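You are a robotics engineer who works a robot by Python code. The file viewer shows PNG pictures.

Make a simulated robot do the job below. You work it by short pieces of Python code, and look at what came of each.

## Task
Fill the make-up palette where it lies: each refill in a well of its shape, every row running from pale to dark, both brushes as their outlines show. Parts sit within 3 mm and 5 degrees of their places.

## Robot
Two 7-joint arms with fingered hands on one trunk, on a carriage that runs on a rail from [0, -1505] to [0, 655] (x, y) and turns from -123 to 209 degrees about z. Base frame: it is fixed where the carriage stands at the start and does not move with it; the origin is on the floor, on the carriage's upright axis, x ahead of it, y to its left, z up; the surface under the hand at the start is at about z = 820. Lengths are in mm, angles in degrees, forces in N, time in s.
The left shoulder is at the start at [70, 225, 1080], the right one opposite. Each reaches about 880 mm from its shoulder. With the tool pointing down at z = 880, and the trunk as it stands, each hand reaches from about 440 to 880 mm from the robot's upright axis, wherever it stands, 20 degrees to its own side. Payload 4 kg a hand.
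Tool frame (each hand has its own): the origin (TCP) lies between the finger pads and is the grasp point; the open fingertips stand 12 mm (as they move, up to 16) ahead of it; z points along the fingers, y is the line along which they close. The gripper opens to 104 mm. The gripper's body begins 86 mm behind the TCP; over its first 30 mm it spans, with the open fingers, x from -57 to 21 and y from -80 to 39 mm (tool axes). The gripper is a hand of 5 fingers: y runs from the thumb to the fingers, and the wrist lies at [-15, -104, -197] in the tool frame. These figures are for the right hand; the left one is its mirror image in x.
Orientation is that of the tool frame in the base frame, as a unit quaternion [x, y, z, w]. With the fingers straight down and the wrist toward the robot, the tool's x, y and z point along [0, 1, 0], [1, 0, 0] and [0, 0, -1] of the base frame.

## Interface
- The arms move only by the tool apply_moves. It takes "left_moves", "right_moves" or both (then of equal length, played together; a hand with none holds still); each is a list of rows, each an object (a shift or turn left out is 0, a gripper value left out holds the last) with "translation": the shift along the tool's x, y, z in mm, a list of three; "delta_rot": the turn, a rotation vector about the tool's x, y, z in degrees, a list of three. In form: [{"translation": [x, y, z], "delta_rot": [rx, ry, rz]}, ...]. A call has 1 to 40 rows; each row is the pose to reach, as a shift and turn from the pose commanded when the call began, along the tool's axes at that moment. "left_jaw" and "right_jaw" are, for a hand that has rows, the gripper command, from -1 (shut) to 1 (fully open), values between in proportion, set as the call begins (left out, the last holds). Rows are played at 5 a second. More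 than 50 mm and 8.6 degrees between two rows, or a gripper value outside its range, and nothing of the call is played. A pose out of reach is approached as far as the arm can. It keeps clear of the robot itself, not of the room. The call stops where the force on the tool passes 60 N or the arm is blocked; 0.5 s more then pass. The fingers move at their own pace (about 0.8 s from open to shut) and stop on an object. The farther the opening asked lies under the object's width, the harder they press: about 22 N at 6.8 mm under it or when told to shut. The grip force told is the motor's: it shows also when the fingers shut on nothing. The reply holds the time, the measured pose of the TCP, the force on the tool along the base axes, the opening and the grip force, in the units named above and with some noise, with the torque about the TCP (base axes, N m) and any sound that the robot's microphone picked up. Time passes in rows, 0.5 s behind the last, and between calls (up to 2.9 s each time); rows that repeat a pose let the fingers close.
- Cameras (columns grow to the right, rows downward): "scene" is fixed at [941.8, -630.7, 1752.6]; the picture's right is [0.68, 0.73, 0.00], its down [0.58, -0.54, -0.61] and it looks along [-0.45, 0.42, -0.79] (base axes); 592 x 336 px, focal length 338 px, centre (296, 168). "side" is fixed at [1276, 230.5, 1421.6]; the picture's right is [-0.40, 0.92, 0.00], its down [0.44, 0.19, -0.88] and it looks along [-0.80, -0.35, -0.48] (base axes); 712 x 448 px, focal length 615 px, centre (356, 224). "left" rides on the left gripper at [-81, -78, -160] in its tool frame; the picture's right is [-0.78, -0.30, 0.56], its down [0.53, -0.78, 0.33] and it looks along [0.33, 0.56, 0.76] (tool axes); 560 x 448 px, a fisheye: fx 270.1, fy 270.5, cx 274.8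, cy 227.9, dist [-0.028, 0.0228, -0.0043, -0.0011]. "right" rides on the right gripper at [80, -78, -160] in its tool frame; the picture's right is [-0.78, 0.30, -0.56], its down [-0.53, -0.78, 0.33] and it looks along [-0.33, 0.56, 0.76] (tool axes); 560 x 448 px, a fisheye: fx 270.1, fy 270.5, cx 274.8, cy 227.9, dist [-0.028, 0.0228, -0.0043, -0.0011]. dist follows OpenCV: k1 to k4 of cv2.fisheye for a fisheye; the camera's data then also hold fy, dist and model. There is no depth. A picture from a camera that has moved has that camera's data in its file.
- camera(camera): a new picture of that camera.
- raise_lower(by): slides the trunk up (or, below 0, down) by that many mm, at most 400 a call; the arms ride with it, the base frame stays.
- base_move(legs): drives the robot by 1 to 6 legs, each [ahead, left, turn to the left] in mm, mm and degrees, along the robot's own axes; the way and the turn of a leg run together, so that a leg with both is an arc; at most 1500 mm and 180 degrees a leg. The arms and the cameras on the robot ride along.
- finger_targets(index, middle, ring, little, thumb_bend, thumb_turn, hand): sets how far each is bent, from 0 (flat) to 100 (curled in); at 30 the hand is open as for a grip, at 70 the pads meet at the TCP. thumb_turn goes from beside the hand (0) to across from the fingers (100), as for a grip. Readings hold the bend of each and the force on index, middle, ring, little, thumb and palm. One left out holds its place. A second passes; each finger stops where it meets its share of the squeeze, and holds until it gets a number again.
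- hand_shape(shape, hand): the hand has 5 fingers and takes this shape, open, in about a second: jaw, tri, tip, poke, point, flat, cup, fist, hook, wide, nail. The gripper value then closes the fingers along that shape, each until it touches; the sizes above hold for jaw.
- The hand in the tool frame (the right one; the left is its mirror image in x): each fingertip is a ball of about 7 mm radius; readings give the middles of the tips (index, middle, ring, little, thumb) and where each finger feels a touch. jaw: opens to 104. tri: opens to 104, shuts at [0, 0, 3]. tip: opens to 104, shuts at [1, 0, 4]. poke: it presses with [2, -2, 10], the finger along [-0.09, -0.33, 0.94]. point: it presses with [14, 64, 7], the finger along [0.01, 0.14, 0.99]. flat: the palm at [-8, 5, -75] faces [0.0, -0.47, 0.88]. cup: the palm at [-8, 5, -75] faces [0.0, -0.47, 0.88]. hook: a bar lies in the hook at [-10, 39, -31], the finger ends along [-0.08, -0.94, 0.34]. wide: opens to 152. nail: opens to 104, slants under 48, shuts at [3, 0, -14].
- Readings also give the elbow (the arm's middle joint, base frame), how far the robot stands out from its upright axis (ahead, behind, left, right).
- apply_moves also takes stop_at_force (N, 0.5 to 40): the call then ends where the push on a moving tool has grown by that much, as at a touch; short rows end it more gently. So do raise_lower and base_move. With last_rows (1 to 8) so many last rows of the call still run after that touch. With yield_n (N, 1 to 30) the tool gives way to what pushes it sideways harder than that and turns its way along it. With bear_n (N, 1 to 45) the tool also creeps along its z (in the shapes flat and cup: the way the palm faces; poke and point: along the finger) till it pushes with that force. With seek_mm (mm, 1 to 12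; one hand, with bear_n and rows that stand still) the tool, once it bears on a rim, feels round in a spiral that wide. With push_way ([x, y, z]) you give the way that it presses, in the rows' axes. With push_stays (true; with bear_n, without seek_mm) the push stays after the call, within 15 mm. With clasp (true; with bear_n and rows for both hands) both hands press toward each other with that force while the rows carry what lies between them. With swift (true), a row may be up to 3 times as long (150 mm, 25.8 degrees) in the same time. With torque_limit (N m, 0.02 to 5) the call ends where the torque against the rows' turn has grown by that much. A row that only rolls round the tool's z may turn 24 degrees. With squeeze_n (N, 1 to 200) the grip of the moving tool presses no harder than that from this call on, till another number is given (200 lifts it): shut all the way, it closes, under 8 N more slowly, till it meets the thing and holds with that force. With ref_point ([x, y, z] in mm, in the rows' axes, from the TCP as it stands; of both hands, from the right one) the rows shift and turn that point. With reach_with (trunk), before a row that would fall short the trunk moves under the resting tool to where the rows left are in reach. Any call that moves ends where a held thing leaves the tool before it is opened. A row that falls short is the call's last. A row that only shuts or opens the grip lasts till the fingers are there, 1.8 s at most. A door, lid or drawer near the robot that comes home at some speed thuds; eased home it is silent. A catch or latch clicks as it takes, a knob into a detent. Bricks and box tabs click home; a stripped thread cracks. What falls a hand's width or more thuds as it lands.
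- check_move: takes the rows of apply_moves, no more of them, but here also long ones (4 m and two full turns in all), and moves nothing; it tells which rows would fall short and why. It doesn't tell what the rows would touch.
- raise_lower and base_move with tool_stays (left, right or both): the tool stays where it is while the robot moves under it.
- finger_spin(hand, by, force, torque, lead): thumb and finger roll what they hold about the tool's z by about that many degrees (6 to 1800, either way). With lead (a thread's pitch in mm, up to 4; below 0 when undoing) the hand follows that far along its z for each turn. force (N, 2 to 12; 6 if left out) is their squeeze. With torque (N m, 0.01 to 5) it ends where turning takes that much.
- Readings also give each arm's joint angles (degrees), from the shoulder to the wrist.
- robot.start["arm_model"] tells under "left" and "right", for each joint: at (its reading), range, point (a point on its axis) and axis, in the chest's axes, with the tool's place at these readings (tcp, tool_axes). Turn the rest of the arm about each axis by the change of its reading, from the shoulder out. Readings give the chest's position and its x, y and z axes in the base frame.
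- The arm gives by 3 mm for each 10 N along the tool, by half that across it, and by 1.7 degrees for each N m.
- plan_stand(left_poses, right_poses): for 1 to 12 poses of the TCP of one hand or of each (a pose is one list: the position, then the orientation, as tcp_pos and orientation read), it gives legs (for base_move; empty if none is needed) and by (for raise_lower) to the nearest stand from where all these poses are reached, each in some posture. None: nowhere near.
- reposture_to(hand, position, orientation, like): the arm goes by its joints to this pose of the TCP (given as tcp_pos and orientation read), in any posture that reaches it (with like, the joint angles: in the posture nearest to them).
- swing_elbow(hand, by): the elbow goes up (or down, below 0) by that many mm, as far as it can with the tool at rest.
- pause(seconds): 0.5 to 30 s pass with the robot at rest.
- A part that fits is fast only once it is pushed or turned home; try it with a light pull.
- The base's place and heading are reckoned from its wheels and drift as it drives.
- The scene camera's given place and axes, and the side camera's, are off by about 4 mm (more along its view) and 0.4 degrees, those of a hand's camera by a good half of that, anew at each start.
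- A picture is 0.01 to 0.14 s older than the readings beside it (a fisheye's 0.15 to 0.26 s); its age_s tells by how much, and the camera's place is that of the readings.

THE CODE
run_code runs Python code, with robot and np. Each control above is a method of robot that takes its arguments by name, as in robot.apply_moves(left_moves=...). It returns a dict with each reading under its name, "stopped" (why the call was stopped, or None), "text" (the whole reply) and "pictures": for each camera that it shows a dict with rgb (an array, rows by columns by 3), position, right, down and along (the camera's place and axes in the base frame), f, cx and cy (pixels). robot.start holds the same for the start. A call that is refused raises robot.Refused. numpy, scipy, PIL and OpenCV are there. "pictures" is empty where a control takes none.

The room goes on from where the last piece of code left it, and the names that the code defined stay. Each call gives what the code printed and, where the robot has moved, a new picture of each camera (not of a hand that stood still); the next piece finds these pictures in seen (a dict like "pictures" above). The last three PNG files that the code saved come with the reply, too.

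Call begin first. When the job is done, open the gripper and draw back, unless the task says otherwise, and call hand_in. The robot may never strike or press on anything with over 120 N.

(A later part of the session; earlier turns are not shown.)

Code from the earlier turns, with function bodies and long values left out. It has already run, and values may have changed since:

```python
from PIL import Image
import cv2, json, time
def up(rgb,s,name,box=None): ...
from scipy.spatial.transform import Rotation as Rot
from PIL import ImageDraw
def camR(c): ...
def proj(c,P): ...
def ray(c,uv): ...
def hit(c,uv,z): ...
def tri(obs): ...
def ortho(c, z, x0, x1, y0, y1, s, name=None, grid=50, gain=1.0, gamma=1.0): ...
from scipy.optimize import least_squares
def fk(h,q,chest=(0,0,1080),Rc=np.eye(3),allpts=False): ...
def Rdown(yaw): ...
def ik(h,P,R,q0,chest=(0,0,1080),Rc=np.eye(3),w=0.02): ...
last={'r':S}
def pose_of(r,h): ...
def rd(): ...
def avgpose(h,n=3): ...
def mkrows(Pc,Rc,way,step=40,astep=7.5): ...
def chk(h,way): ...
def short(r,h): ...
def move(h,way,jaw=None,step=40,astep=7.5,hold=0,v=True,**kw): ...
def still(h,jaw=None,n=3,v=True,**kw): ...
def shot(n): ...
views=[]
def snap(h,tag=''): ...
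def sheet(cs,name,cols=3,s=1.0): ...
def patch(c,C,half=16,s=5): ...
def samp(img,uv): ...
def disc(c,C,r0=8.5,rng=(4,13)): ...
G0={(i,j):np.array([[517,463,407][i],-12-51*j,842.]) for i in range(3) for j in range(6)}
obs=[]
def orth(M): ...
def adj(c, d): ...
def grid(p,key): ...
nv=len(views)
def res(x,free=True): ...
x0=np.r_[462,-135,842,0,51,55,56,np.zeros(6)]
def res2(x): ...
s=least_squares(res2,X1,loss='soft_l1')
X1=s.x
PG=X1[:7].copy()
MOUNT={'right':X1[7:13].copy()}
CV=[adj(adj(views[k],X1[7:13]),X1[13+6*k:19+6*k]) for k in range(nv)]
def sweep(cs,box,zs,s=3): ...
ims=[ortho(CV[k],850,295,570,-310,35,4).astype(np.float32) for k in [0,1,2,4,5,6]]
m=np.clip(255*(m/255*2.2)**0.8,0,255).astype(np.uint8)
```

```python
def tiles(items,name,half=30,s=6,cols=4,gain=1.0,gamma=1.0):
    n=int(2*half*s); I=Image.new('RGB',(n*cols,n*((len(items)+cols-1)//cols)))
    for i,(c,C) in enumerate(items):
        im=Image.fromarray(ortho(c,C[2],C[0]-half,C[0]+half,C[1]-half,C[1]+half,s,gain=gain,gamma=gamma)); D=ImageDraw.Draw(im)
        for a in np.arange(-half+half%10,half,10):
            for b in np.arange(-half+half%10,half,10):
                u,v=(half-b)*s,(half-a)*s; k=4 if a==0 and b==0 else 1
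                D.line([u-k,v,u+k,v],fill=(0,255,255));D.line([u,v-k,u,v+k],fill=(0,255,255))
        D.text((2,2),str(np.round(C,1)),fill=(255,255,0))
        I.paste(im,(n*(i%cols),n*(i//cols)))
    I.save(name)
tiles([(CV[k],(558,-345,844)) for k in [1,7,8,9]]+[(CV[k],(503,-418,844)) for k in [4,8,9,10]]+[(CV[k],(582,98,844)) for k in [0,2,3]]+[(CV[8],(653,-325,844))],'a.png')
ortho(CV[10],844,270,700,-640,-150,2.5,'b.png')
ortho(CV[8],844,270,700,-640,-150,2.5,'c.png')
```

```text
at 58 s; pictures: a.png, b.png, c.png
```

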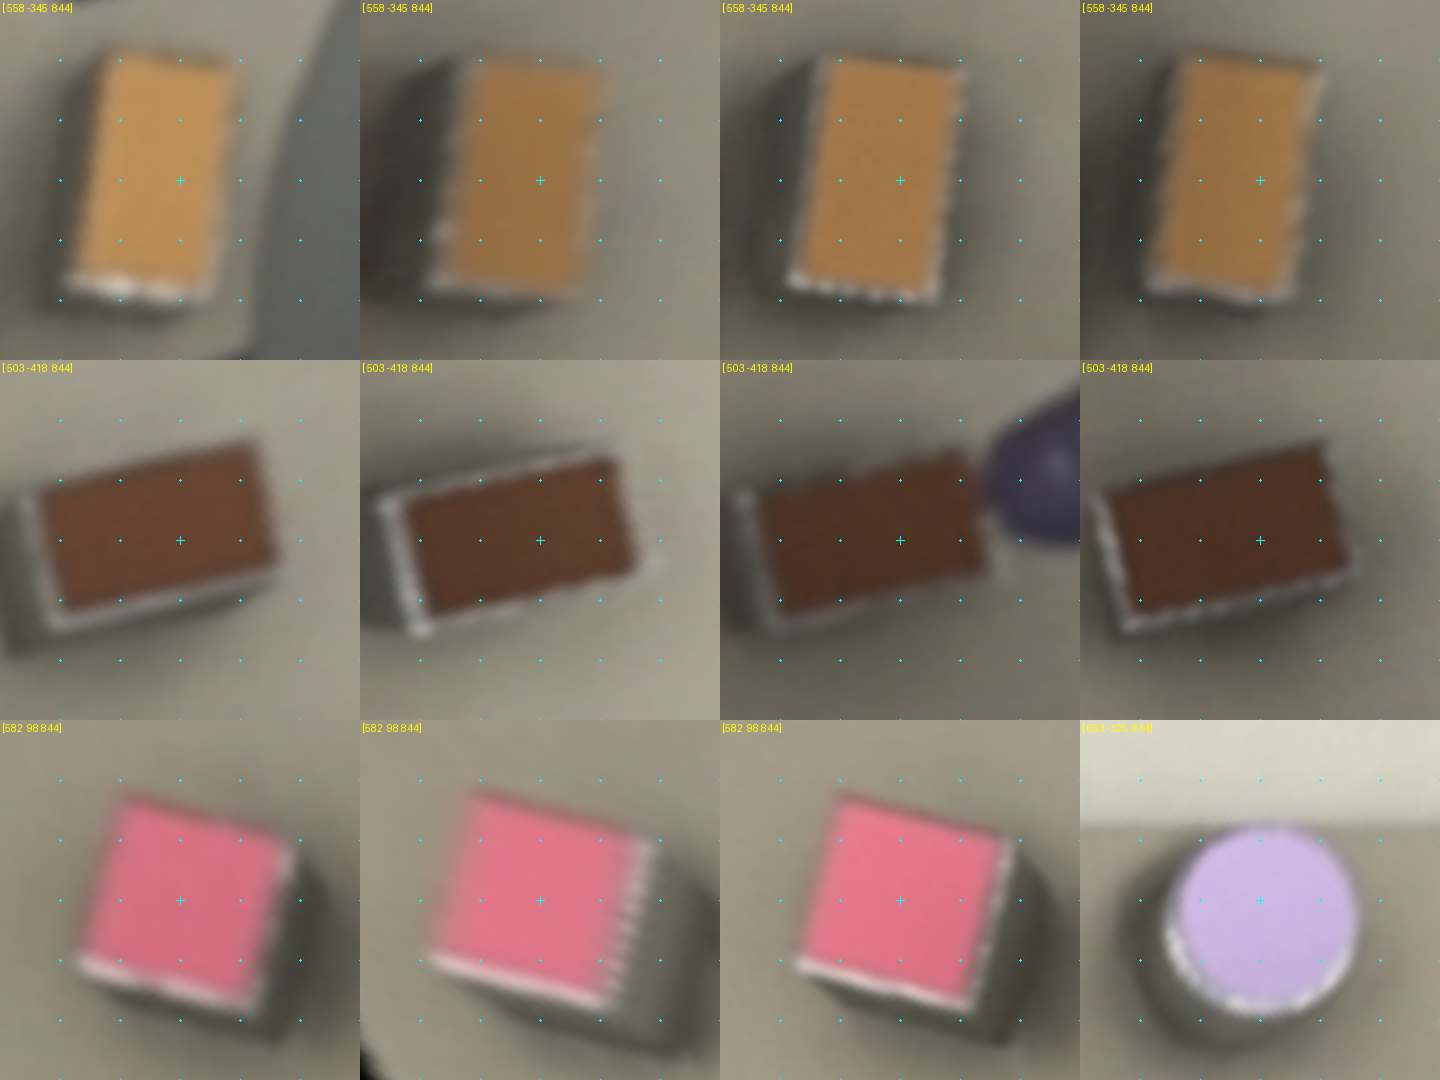

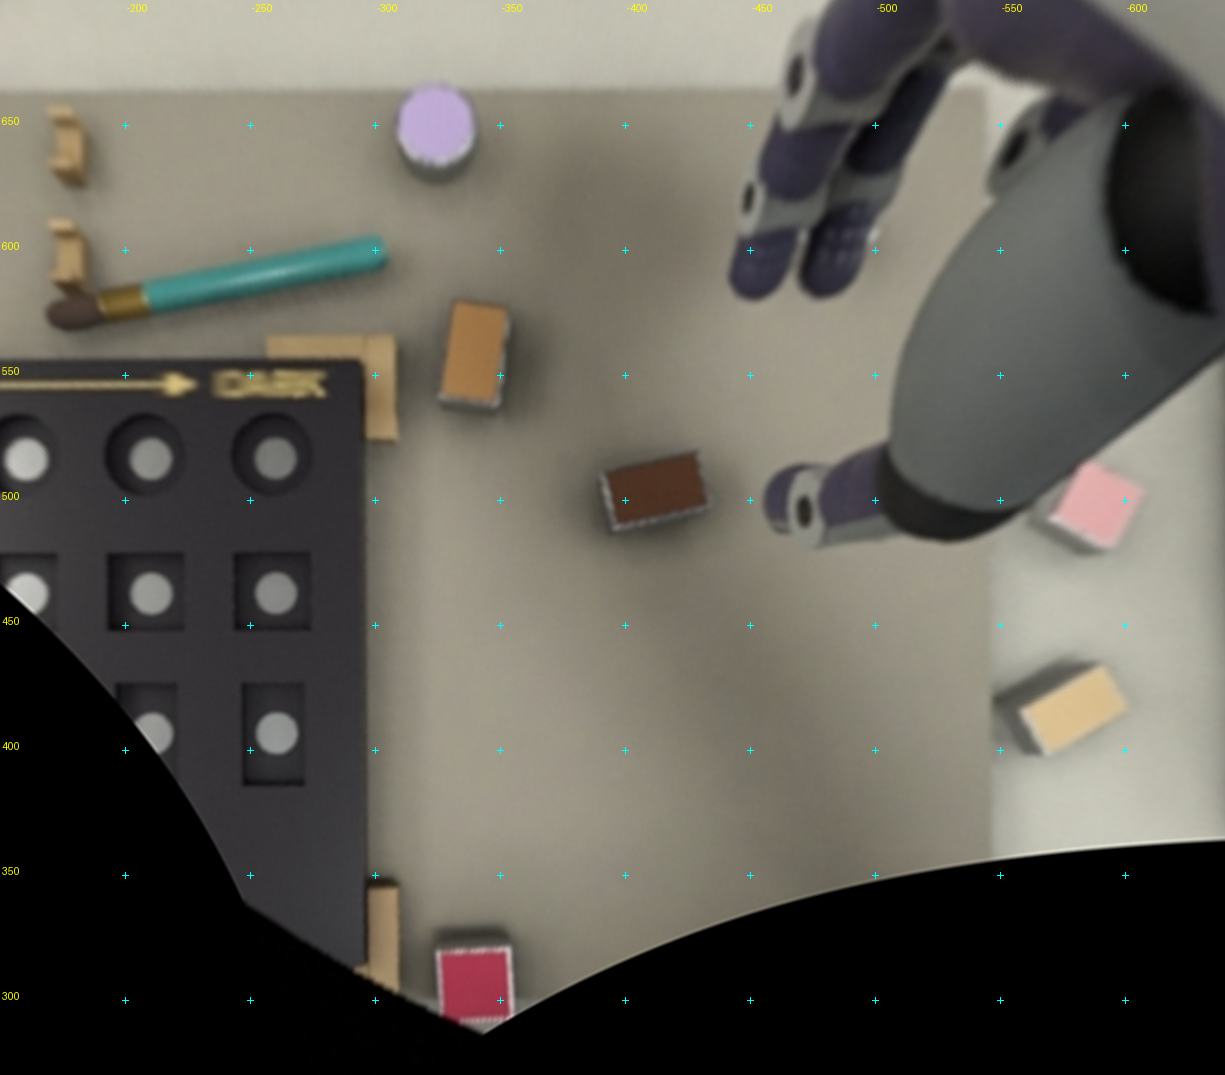

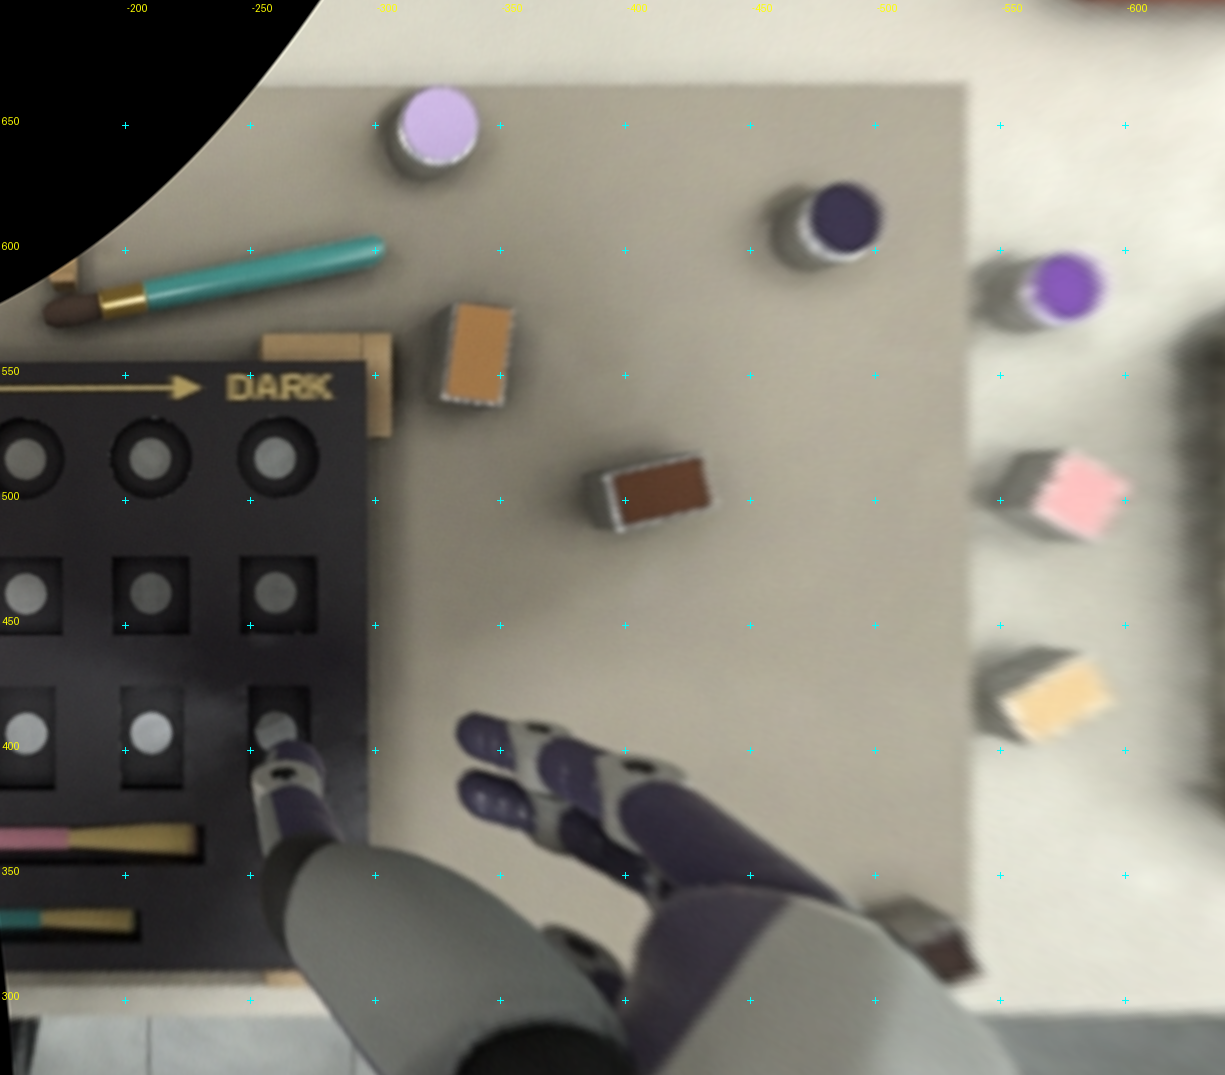

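```python
CMD={}; CW={}
def sync(h,r=None):
    r=r or last['r']; CMD[h]=pose_of(r,h); CW[h]=1
def upd(h,r):
    P,R=pose_of(r,h); Pc,Rc=CMD[h]
    if np.linalg.norm(P-Pc)>4.5 or np.degrees(Rot.from_matrix(R@Rc.T).magnitude())>1.5:
        print('  resync',h,P-Pc,np.degrees(Rot.from_matrix(R@Rc.T).as_rotvec())); sync(h,r); return
    CW[h]=min(CW[h]+1,8); k=1/CW[h]
    CMD[h]=(Pc+k*(P-Pc),Rot.from_rotvec(k*Rot.from_matrix(R@Rc.T).as_rotvec()).as_matrix()@Rc)
def move(h,way,jaw=None,step=40,astep=7.5,hold=2,v=True,learn=True,**kw):
    Pc,Rc=CMD[h]
    rows=mkrows(Pc,Rc,way,step,astep); rows+= [rows[-1]]*hold
    assert len(rows)<=40,len(rows)
    a={h+'_moves':rows}
    if jaw is not None: a[h+'_jaw']=float(jaw)
    r=robot.apply_moves(**a,**kw); last['r']=r
    t=rows[-1]
    CMD[h]=(Pc+Rc@np.array(t['translation']),Rc@Rot.from_rotvec(np.radians(t['delta_rot'])).as_matrix())
    if r['stopped'] or 'bear_n' in kw or 'yield_n' in kw:
        sync(h,r)
    elif learn: upd(h,r)
    if v or r['stopped']: short(r,h)
    return r
def rel(h,d,yaw=0,**kw):
    P,R=CMD[h]; return move(h,[(P+np.array(d,float),Rot.from_euler('z',yaw,degrees=True).as_matrix()@R)],**kw)
def chk(h,way):
    Pc,Rc=CMD[h]
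    r=robot.check_move(**{h+'_moves':mkrows(Pc,Rc,way,step=3000,astep=100)})
    return r['text'].split('\n')[0]
sync('left');sync('right')
EMPTY=set(G0.keys())
def loc(c,prior=1.0,v=False):
    c=adj(c,MOUNT[c['h']]); o=[]
    for key in EMPTY:
        d=disc(c,grid(PG,key))
        if d and d['rms']<0.4 and abs(d['r']-8.35)<0.3: o.append((key,d))
    c['n']=len(o)
    if len(o)<2: return c
    Pw=np.array([grid(PG,k) for k,d in o]); U=np.array([d['uv'] for k,d in o])
    s=least_squares(lambda x:np.r_[((proj(adj(c,x),Pw)-U)/0.08).ravel(),x/np.array([.7,.7,.7,.07,.07,.07])/prior],np.zeros(6),loss='soft_l1')
    c2=adj(c,s.x); c2['rms']=np.sqrt(np.mean(s.fun[:-6]**2))*0.08
    if v: print('loc',len(o),s.x,c2['rms'])
    return c2
# tool pose seen from a located camera
def camtool(cs):
    p=np.mean([c['Rt'].T@(c['position']-c['tcp']) for c in cs],0)
    R=Rot.from_matrix([c['Rt'].T@camR(c).T for c in cs]).mean().as_matrix()
    return p,R
CT={'right':camtool(CV)}
def toolpose(c):
    p,R=CT[c['h']]; Rt=orth(camR(c)).T@R.T; return c['position']-Rt@p,Rt
move('right',[((480,-220,900),Rdown(0))],v=False)
for d in [(0,0,0),(1,0,0),(1,0,0),(0,1,0),(0,1,0),(-1,0,0),(0,-1,0),(0,0,-5),(0.5,0.5,0),(-20,30,0),(20,-30,0)]:
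    r=rel('right',d,v=False,learn=False); c=loc(snap('right')); P,R=toolpose(c)
    print(d,'true-cmd',P-CMD['right'][0],np.degrees(Rot.from_matrix(R@CMD['right'][1].T).as_rotvec()),'read-cmd',c['tcp']-CMD['right'][0],c['n'],round(c['rms'],3))
```

```text
(0, 0, 0) true-cmd [-0.64 -1.35  0.34] [-0.2  -0.08  0.05] read-cmd [ 0.45 -1.75  0.25] 16 0.066
(1, 0, 0) true-cmd [-0.17 -1.49  0.18] [-0.17 -0.06  0.04] read-cmd [ 0.45 -1.05 -0.25] 16 0.058
(1, 0, 0) true-cmd [-0.11 -0.59  0.31] [-0.2  -0.05  0.04] read-cmd [ 0.85 -1.55 -0.35] 16 0.059
(0, 1, 0) true-cmd [ 0.19 -0.56 -0.61] [-0.2  -0.11  0.03] read-cmd [-0.05  0.25 -0.25] 16 0.063
(0, 1, 0) true-cmd [ 0.61 -0.13 -0.26] [-0.18 -0.07  0.07] read-cmd [ 0.85 -1.15 -1.05] 16 0.058
(-1, 0, 0) true-cmd [ 0.01 -0.14 -0.32] [-0.14 -0.08  0.07] read-cmd [-0.65 -0.75 -0.25] 16 0.06
(0, -1, 0) true-cmd [ 0.19  0.72 -0.38] [-0.16 -0.07  0.06] read-cmd [-0.55  0.15 -0.15] 16 0.048
(0, 0, -5) true-cmd [ 0.37 -0.79 -0.61] [-0.18 -0.06  0.05] read-cmd [ 0.95 -1.05 -0.75] 16 0.064
(0.5, 0.5, 0) true-cmd [-0.02 -0.92 -0.75] [-0.19 -0.08  0.04] read-cmd [ 0.45 -1.25 -0.65] 16 0.078
(-20, 30, 0) true-cmd [ 0.41 -0.87 -0.55] [-0.13 -0.07  0.04] read-cmd [ 1.15 -2.65 -0.25] 14 0.054
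(20, -30, 0) true-cmd [ 1.68 -0.99  0.46] [-0.18 -0.09  0.05] read-cmd [ 1.45 -1.95 -0.85] 16 0.061
at 68 s; pictures: scene, right, side
```

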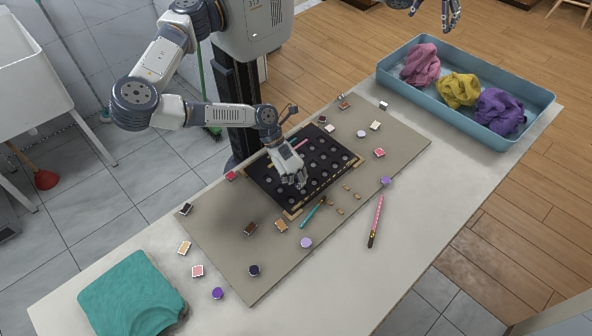

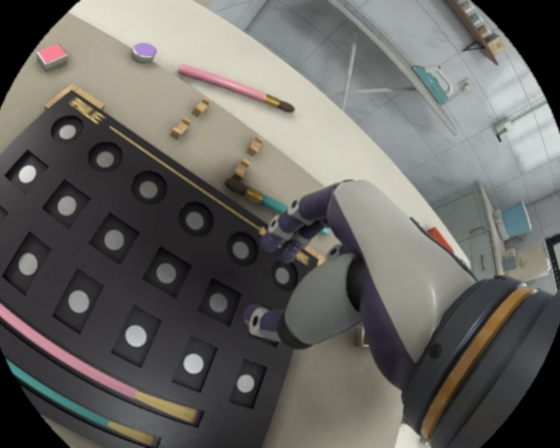

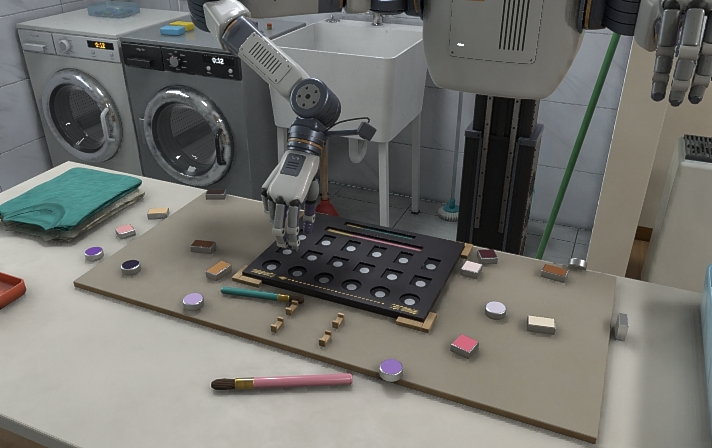

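```python
def go(h,P,yaw,**kw):
    R=Rdown(yaw) if np.isscalar(yaw) else yaw
    t=chk(h,[(P,R)])
    if not t.startswith('every'): print('NOT MOVED',P,yaw,t); return None
    return move(h,[(P,R)],**kw)
RV=[]
for P,yaw in [((480,-300,930),0),((600,-560,920),-30),((520,-620,920),-30),((400,-600,920),-30),((340,-560,920),-30),((340,-400,920),-45)]:
    r=go('right',P,yaw,v=False,hold=3)
    if r: RV.append(loc(snap('right'))); print(P,r['right_joint angles'],r['right_elbow'])
sheet(RV,'a.png',3,1)
```

```text
(480, -300, 930) [93.8, 72.3, -119.7, 124.5, -143.4, 51.8, -105.1] [191.6, -543.3, 1249.7]
(600, -560, 920) [92.1, 68.2, -118.3, 76.9, -117.6, 38.9, -120.8] [212.5, -532.2, 1252.0]
(520, -620, 920) [92.7, 82.4, -117.7, 83.2, -116.9, 36.1, -130.1] [131.4, -559.8, 1251.9]
(400, -600, 920) [93.2, 104.0, -115.9, 105.8, -128.2, 40.3, -127.9] [10.5, -559.7, 1235.2]
(340, -560, 920) [93.2, 114.9, -117.8, 119.4, -136.6, 43.1, -123.7] [-56.0, -541.6, 1235.1]
(340, -400, 920) [92.9, 93.0, -129.7, 141.0, -158.1, 77.7, -69.4] [67.1, -567.2, 1245.4]
at 78 s; pictures: scene, right, side, a.png
```

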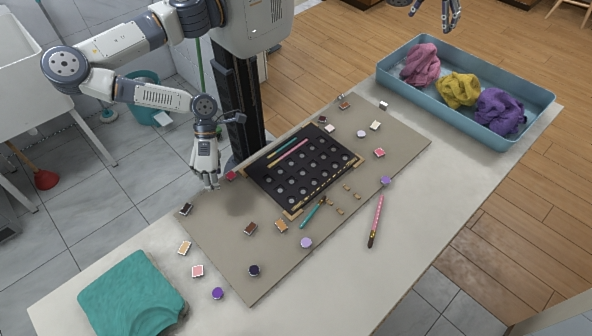

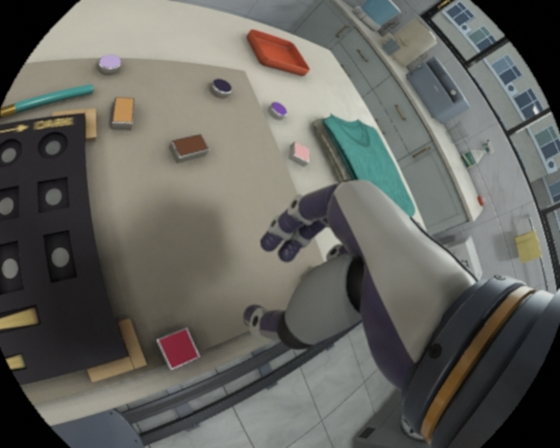

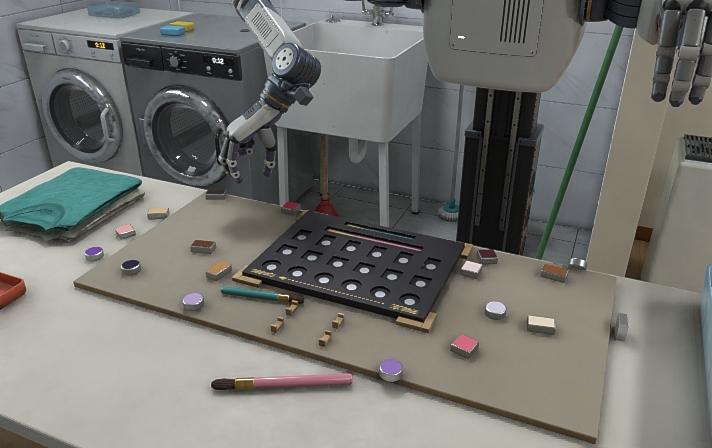

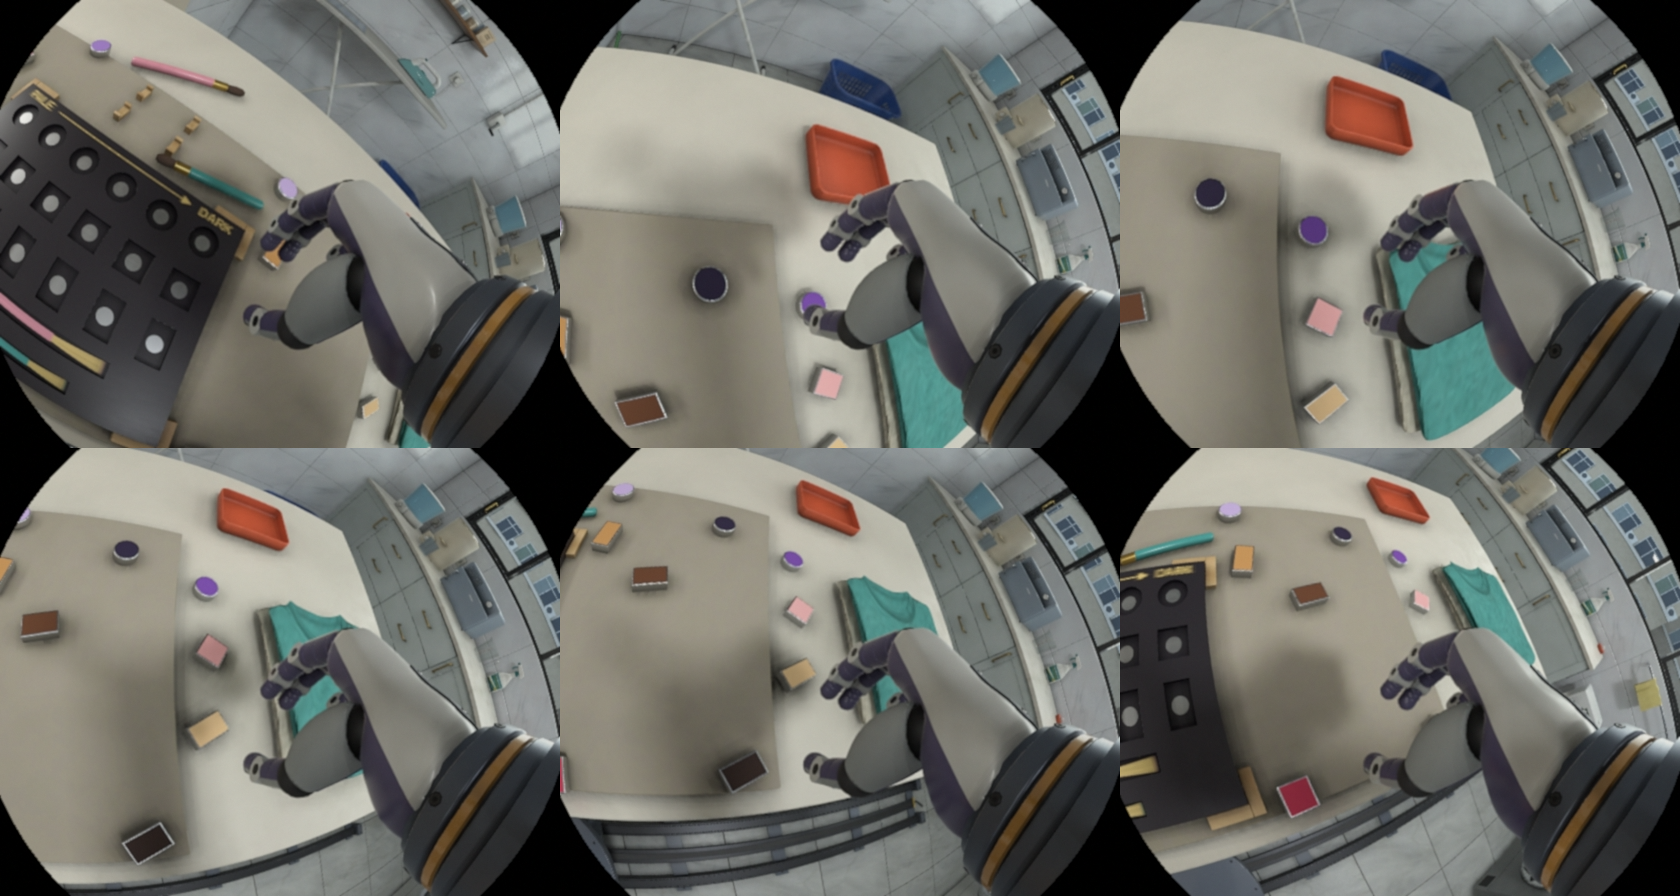

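```python
go('right',(420,-420,860),-20,jaw=-0.3,hold=3)
r=rel('right',(0,0,-26),step=2,hold=0,stop_at_force=2)
r=rd(); short(r,'right'); print(r['right_fingertips']); c=loc(snap('right'),v=True); print(toolpose(c)[0],c['tcp'])
r=rel('right',(0,0,3),step=2,hold=3); print(r['right_fingertips']); c=loc(snap('right'),v=True); print(toolpose(c)[0],c['tcp'])
go('right',(430,-450,1000),-20,hold=2)
```

```text
right t 80.0 stop: None pos [420.1, -420.0, 858.0] q [0.819, 0.574, 0.0, 0.001] F [0.4, 0.9, 0.5] [0.5, -0.07, -0.18] open 34.9 grip 0.1 ff [0.0, 0.0, 0.0, 0.0, 0.0, 0.1] chest 1256.9
    ["right joints allow a turn about the tool's z of: [300.0, -30.0]"]
right t 82.3 stop: stopped in row 9 (right hand): the force on the tool changed by as much as was asked; the commanded pose now lies on the row's line, as far along as the tool got pos [420.3, -418.4, 845.0] q [0.819, 0.574, -0.001, 0.0] F [-0.2, 1.0, 0.9] None open 35.3 grip 0.1 ff [0.0, 0.0, 0.1, 0.1, 0.3, 0.0] chest 1252.6
    ["right joints allow a turn about the tool's z of: [300.0, -30.0]", "stopped in row 9 (right hand): the force on the tool changed by as much as was asked; the commanded pose now lies on the row's line, as far along as the tool got"]
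right t 82.9 stop: None pos [420.3, -418.5, 844.7] q [0.819, 0.574, 0.0, 0.001] F [0.0, -0.3, 0.0] [0.36, -0.52, -0.29] open 38.3 grip 0.1 ff [0.0, 0.0, 0.0, 0.0, 0.1, 0.0] chest 1252.6
[[9.1, 25.5, 4.9], [-8.6, 24.4, 4.3], [-24.8, -7.4, -55.4], [-36.2, -7.9, -61.6], [-0.3, -26.6, 1.7]]
loc 4 [ 0.68 -0.7   0.95  0.04 -0.02  0.01] 0.03739245785322613
[ 421.27 -419.16  844.27] [ 420.3 -418.5  844.7]
right t 84.0 stop: None pos [420.8, -420.1, 846.8] q [0.819, 0.574, 0.0, 0.001] F [-0.2, 0.5, -0.1] [-0.21, 0.09, 0.18] open 35.5 grip 0.1 ff [0.0, 0.0, 0.0, 0.0, 0.0, 0.0] chest 1252.6
    ["right joints allow a turn about the tool's z of: [300.0, -30.0]"]
[[9.1, 25.5, 4.9], [-8.6, 24.4, 4.3], [-24.8, -7.4, -55.4], [-36.2, -7.9, -61.6], [0.1, -26.3, 2.9]]
loc 4 [-1.26 -1.19  0.96  0.08 -0.06 -0.03] 0.034115204439560703
[ 420.77 -419.97  847.06] [ 420.8 -420.1  846.8]
right t 85.7 stop: None pos [430.2, -450.8, 1001.9] q [0.819, 0.574, 0.0, 0.001] F [0.1, -0.4, 0.4] [-0.32, -0.14, 0.06] open 35.5 grip 0.0 ff [0.0, 0.0, 0.0, 0.1, 0.1, 0.0] chest 1258.4
    ["right joints allow a turn about the tool's z of: [320.0, -30.0]"]
at 86 s; pictures: scene, right, side
```

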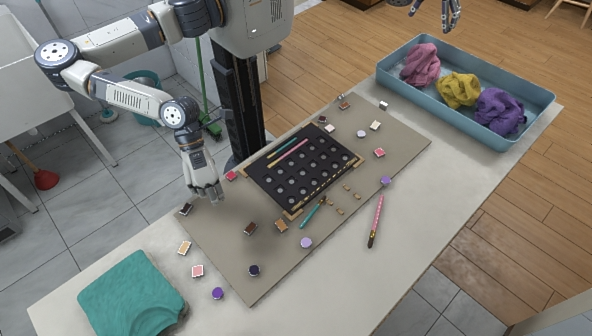

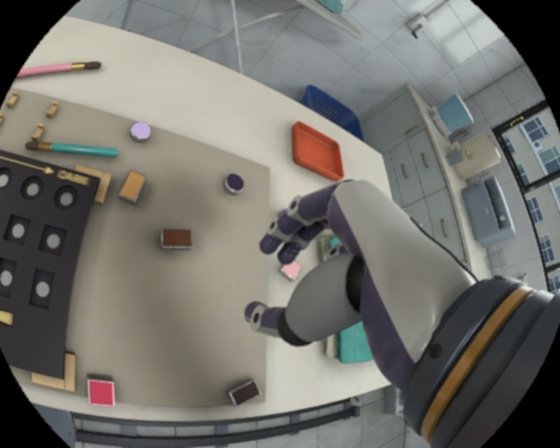

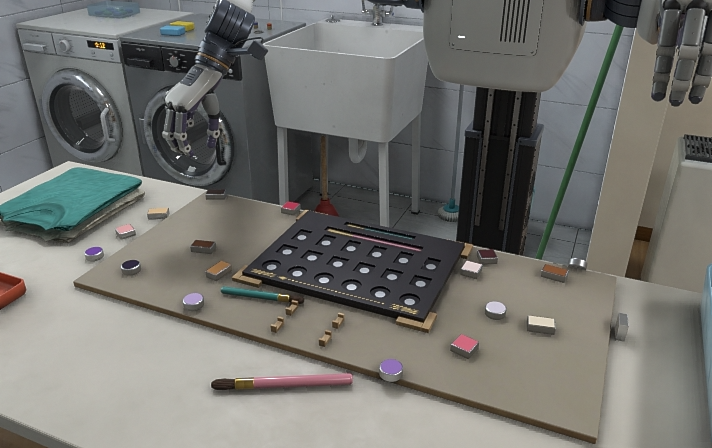

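```python
last['r']=robot.hand_shape(shape='tri',hand='left'); sync('left')
LVraw=[]
for P,yaw,j in [((500,150,1000),0,-0.2),((490,-10,960),0,None),((480,-40,900),0,None),((460,-50,930),40,None),((420,-30,920),80,None),((490,20,930),-30,None),((500,200,930),0,None),((460,300,920),20,None),((360,260,920),30,None),((340,130,920),45,None)]:
    r=go('left',P,yaw,jaw=j,v=False,hold=3)
    if r: LVraw.append(snap('left')); print(P,r['left_joint angles'],r['left_elbow'],r['chest position'])
sheet(LVraw,'a.png',4,0.8)
```

```text
(500, 150, 1000) [50.7, 43.6, -56.9, 125.6, 34.4, -93.3, 63.7] [277.3, 447.1, 1106.0] [-0.7, 0.2, 1258.3]
(490, -10, 960) [51.9, 16.5, -68.8, 112.7, 20.3, -102.0, 72.8] [336.1, 303.3, 1059.8] [-0.7, -0.2, 1258.0]
(480, -40, 900) [47.6, 13.3, -74.5, 106.6, 13.8, -96.4, 76.1] [322.9, 287.1, 1032.4] [-0.7, 0.3, 1257.9]
(460, -50, 930) [70.2, 1.5, -93.0, 97.6, 42.9, -115.5, 130.8] [390.8, 216.6, 1141.7] [-0.4, 0.3, 1254.6]
NOT MOVED (420, -30, 920) 80 left hand would fall short: row 1 (row 1: joint 6, 7 at its end (1 is at the shoulder); short by 4.0 mm and 4.0 degrees; another posture of the arm reaches the last pose; with reach_with the robot looks for a place from which the rows are in reach)
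(490, 20, 930) [83.7, 32.1, -107.4, 115.5, 39.0, -57.4, 72.3] [365.0, 392.4, 1219.0] [-0.4, 0.3, 1258.6]
(500, 200, 930) [82.1, 56.4, -106.9, 123.4, 34.0, -64.8, 84.8] [270.8, 496.3, 1226.4] [-0.1, 0.1, 1258.6]
(460, 300, 920) [78.9, 70.0, -107.2, 128.7, 29.8, -71.0, 96.2] [199.7, 540.5, 1226.0] [-0.1, 0.4, 1258.4]
NOT MOVED (360, 260, 920) 30 left hand would fall short: row 1 (row 1: joint 4 at its end (1 is at the shoulder); short by 9.0 mm and 1.0 degrees; the last pose is in reach with the trunk moved by 50.0 mm; with reach_with the robot looks for a place from which the rows are in reach)
(340, 130, 920) [76.5, 26.5, -111.9, 136.6, 47.7, -115.4, 158.2] [372.3, 358.1, 1177.4] [0.2, 0.1, 1258.5]
at 102 s; pictures: scene, left, side, a.png
```

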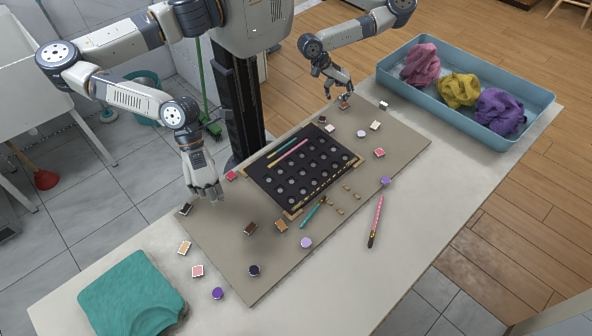

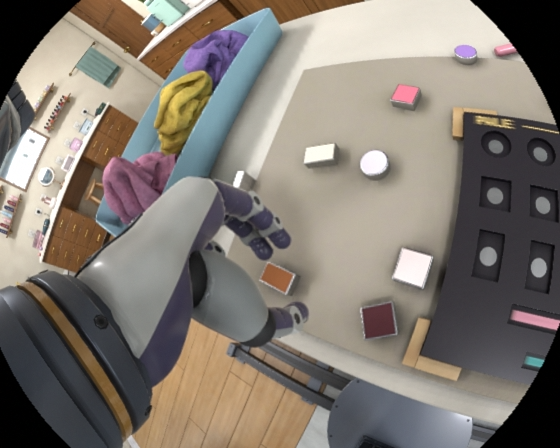

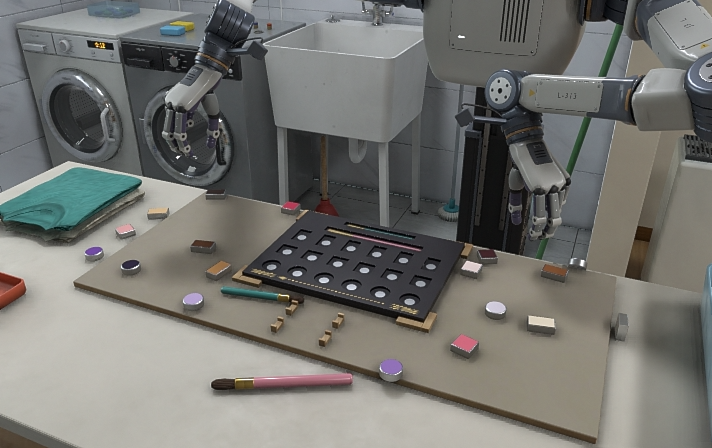

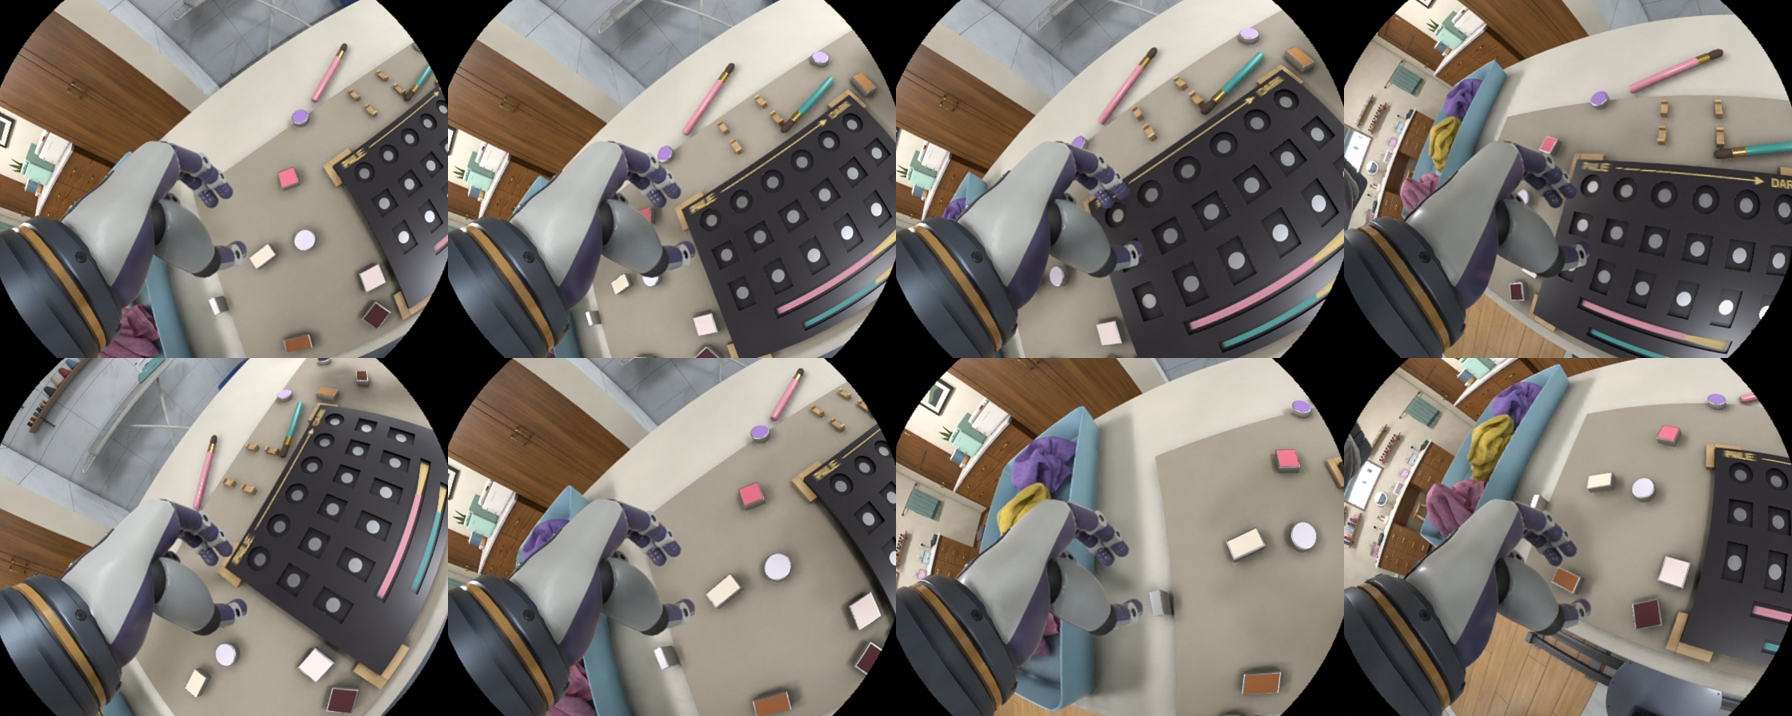

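```python
obsL=[]
for k,c in enumerate(LVraw):
    for key in G0:
        d=disc(c,grid(PG,key))
        if d and d['rms']<0.4 and abs(d['r']-8.35)<0.35: obsL.append((k,key,d))
nl=len(LVraw)
def resL(x):
    out=[];cs=[adj(adj(LVraw[k],x[:6]),x[6+6*k:12+6*k]) for k in range(nl)]
    for k,key,d in obsL: out+=list((proj(cs[k],grid(PG,key))-d['uv'])/0.08)
    out+=list((x[6:].reshape(-1,6)/[.7,.7,.7,.07,.07,.07]).ravel()); out+=list(x[:6]/[3,3,3,.4,.4,.4])
    return np.array(out)
s=least_squares(resL,np.zeros(6+6*nl),loss='soft_l1'); print(len(obsL),s.x[:6],np.sqrt(np.mean(s.fun[:2*len(obsL)]**2))*0.08); print(s.x[6:].reshape(-1,6))
MOUNT['left']=s.x[:6].copy(); LV=[adj(adj(LVraw[k],s.x[:6]),s.x[6+6*k:12+6*k]) for k in range(nl)]
CT['left']=camtool(LV); print(CT['left'][0],CT['right'][0])
# fixed cameras
FIX={}
for n in ['side','scene']:
    c=dict(seen[n]); c2=c
    for it in range(2):
        o=[]
        for key in G0:
            d=disc(c2,grid(PG,key))
            if d and d['rms']<0.9: o.append((key,d))
        Pw=np.array([grid(PG,k) for k,d in o]); U=np.array([d['uv'] for k,d in o])
        s=least_squares(lambda x:np.r_[((proj(adj(c,x),Pw)-U)/0.15).ravel(),x/np.array([4,4,6,.4,.4,.4])],np.zeros(6),loss='soft_l1')
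        c2=adj(c,s.x)
    FIX[n]=s.x; print(n,len(o),s.x,np.sqrt(np.mean(s.fun[:-6]**2))*0.15)
def fx(n): return adj(shot(n),FIX[n])
LW=[]
for P,yaw in [((380,300,960),20),((370,380,980),0),((400,440,1000),-20),((330,330,980),30)]:
    r=go('left',P,yaw,v=False,hold=3)
    if r: LW.append(loc(snap('left'))); print(P,r['left_joint angles'],r['left_elbow'],r['chest position'])
sheet(LW,'a.png',2,1.5)
```

```text
85 [-0.5   0.67  0.85 -0.37  0.03 -0.03] 0.05044475002658654
[[-0.42  1.62 -1.03  0.    0.01  0.01]
 [ 0.11  0.64  1.03 -0.03 -0.    0.02]
 [ 0.73 -0.6  -0.12 -0.   -0.03  0.07]
 [-0.02 -0.33  0.66 -0.07 -0.   -0.15]
 [ 1.37 -0.59  1.5   0.03  0.01  0.11]
 [-1.87  0.48 -0.53  0.01  0.01 -0.11]
 [ 0.    0.    0.    0.   -0.   -0.  ]
 [-0.24 -0.3  -0.8   0.03  0.   -0.02]]
[ -79.17  -78.38 -159.98] [  79.24  -76.5  -160.77]
side 18 [ 2.86 -1.27  6.08 -0.31 -0.02  0.02] 0.03600994138972036
scene 18 [ 1.25 -0.79  6.9  -0.3  -0.24  0.11] 0.03580791410562625
NOT MOVED (380, 300, 960) 20 left hand would fall short: row 1 (row 1: joint 4 at its end (1 is at the shoulder); short by 111.0 mm and 16.0 degrees; the last pose is in reach with the trunk moved by 50.0 mm; with reach_with the robot looks for a place from which the rows are in reach)
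NOT MOVED (370, 380, 980) 0 left hand would fall short: row 1 (row 1: joint 4 at its end (1 is at the shoulder); short by 206.0 mm and 36.0 degrees; another posture of the arm reaches the last pose; with reach_with the robot looks for a place from which the rows are in reach)
NOT MOVED (400, 440, 1000) -20 left hand would fall short: row 1 (row 1: joint 4 at its end (1 is at the shoulder); short by 271.0 mm and 54.0 degrees; another posture of the arm reaches the last pose; with reach_with the robot looks for a place from which the rows are in reach)
NOT MOVED (330, 330, 980) 30 left hand would fall short: row 1 (row 1: joint 4 at its end (1 is at the shoulder); short by 157.0 mm and 11.0 degrees; the last pose is in reach with the trunk moved by 100.0 mm; with reach_with the robot looks for a place from which the rows are in reach)
Traceback (most recent call last):
  File "code15", line 34, in <module>
    sheet(LW,'a.png',2,1.5)
    ~~~~~^^^^^^^^^^^^^^^^^^
  File "code6", line 15, in sheet
    I.save(name)
    ~~~~~~^^^^^^
ValueError: cannot write empty image
at 102 s; pictures: scene, side
```

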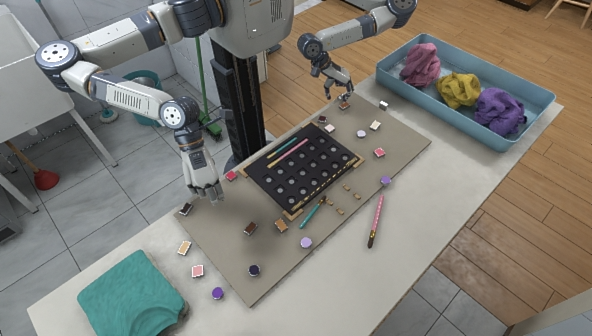

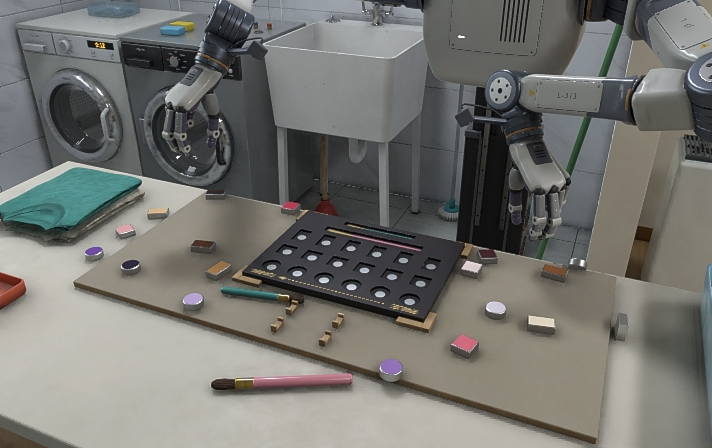

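```python
def trunk(by,**kw):
    r=robot.raise_lower(by=by,**kw); last['r']=r; sync('left');sync('right'); print('trunk',r['chest position'],r['stopped'],r['left_tcp_pos'],r['right_tcp_pos']); return r
trunk(130)
LW=[]
for P,yaw in [((380,280,950),20),((370,380,980),0),((400,450,1010),-20),((330,330,960),30)]:
    r=go('left',P,yaw,v=False,hold=3)
    if r: LW.append(loc(snap('left'))); print(P,r['left_joint angles'],r['left_elbow'],r['chest position'])
sheet(LW,'a.png',2,1.5)
```

```text
trunk [1.1, 0.3, 1386.8] None [341.0, 130.4, 1047.8] [430.2, -450.5, 1129.8]
(380, 280, 950) [69.6, 64.0, -123.6, 129.4, 6.7, -72.3, 117.4] [220.5, 523.7, 1321.0] [-0.4, -1.0, 1387.3]
(370, 380, 980) [78.2, 91.2, -125.1, 126.2, 10.8, -35.8, 80.4] [77.2, 562.7, 1379.1] [-0.6, 0.9, 1391.2]
(400, 450, 1010) [70.7, 96.2, -107.1, 111.2, 80.4, -18.6, -3.9] [52.7, 565.6, 1392.8] [-0.7, 0.9, 1391.3]
(330, 330, 960) [66.8, 74.6, -124.2, 135.4, 3.1, -75.8, 121.9] [162.4, 547.5, 1331.3] [-1.5, 0.1, 1386.6]
at 111 s; pictures: scene, right, left, side, a.png
```

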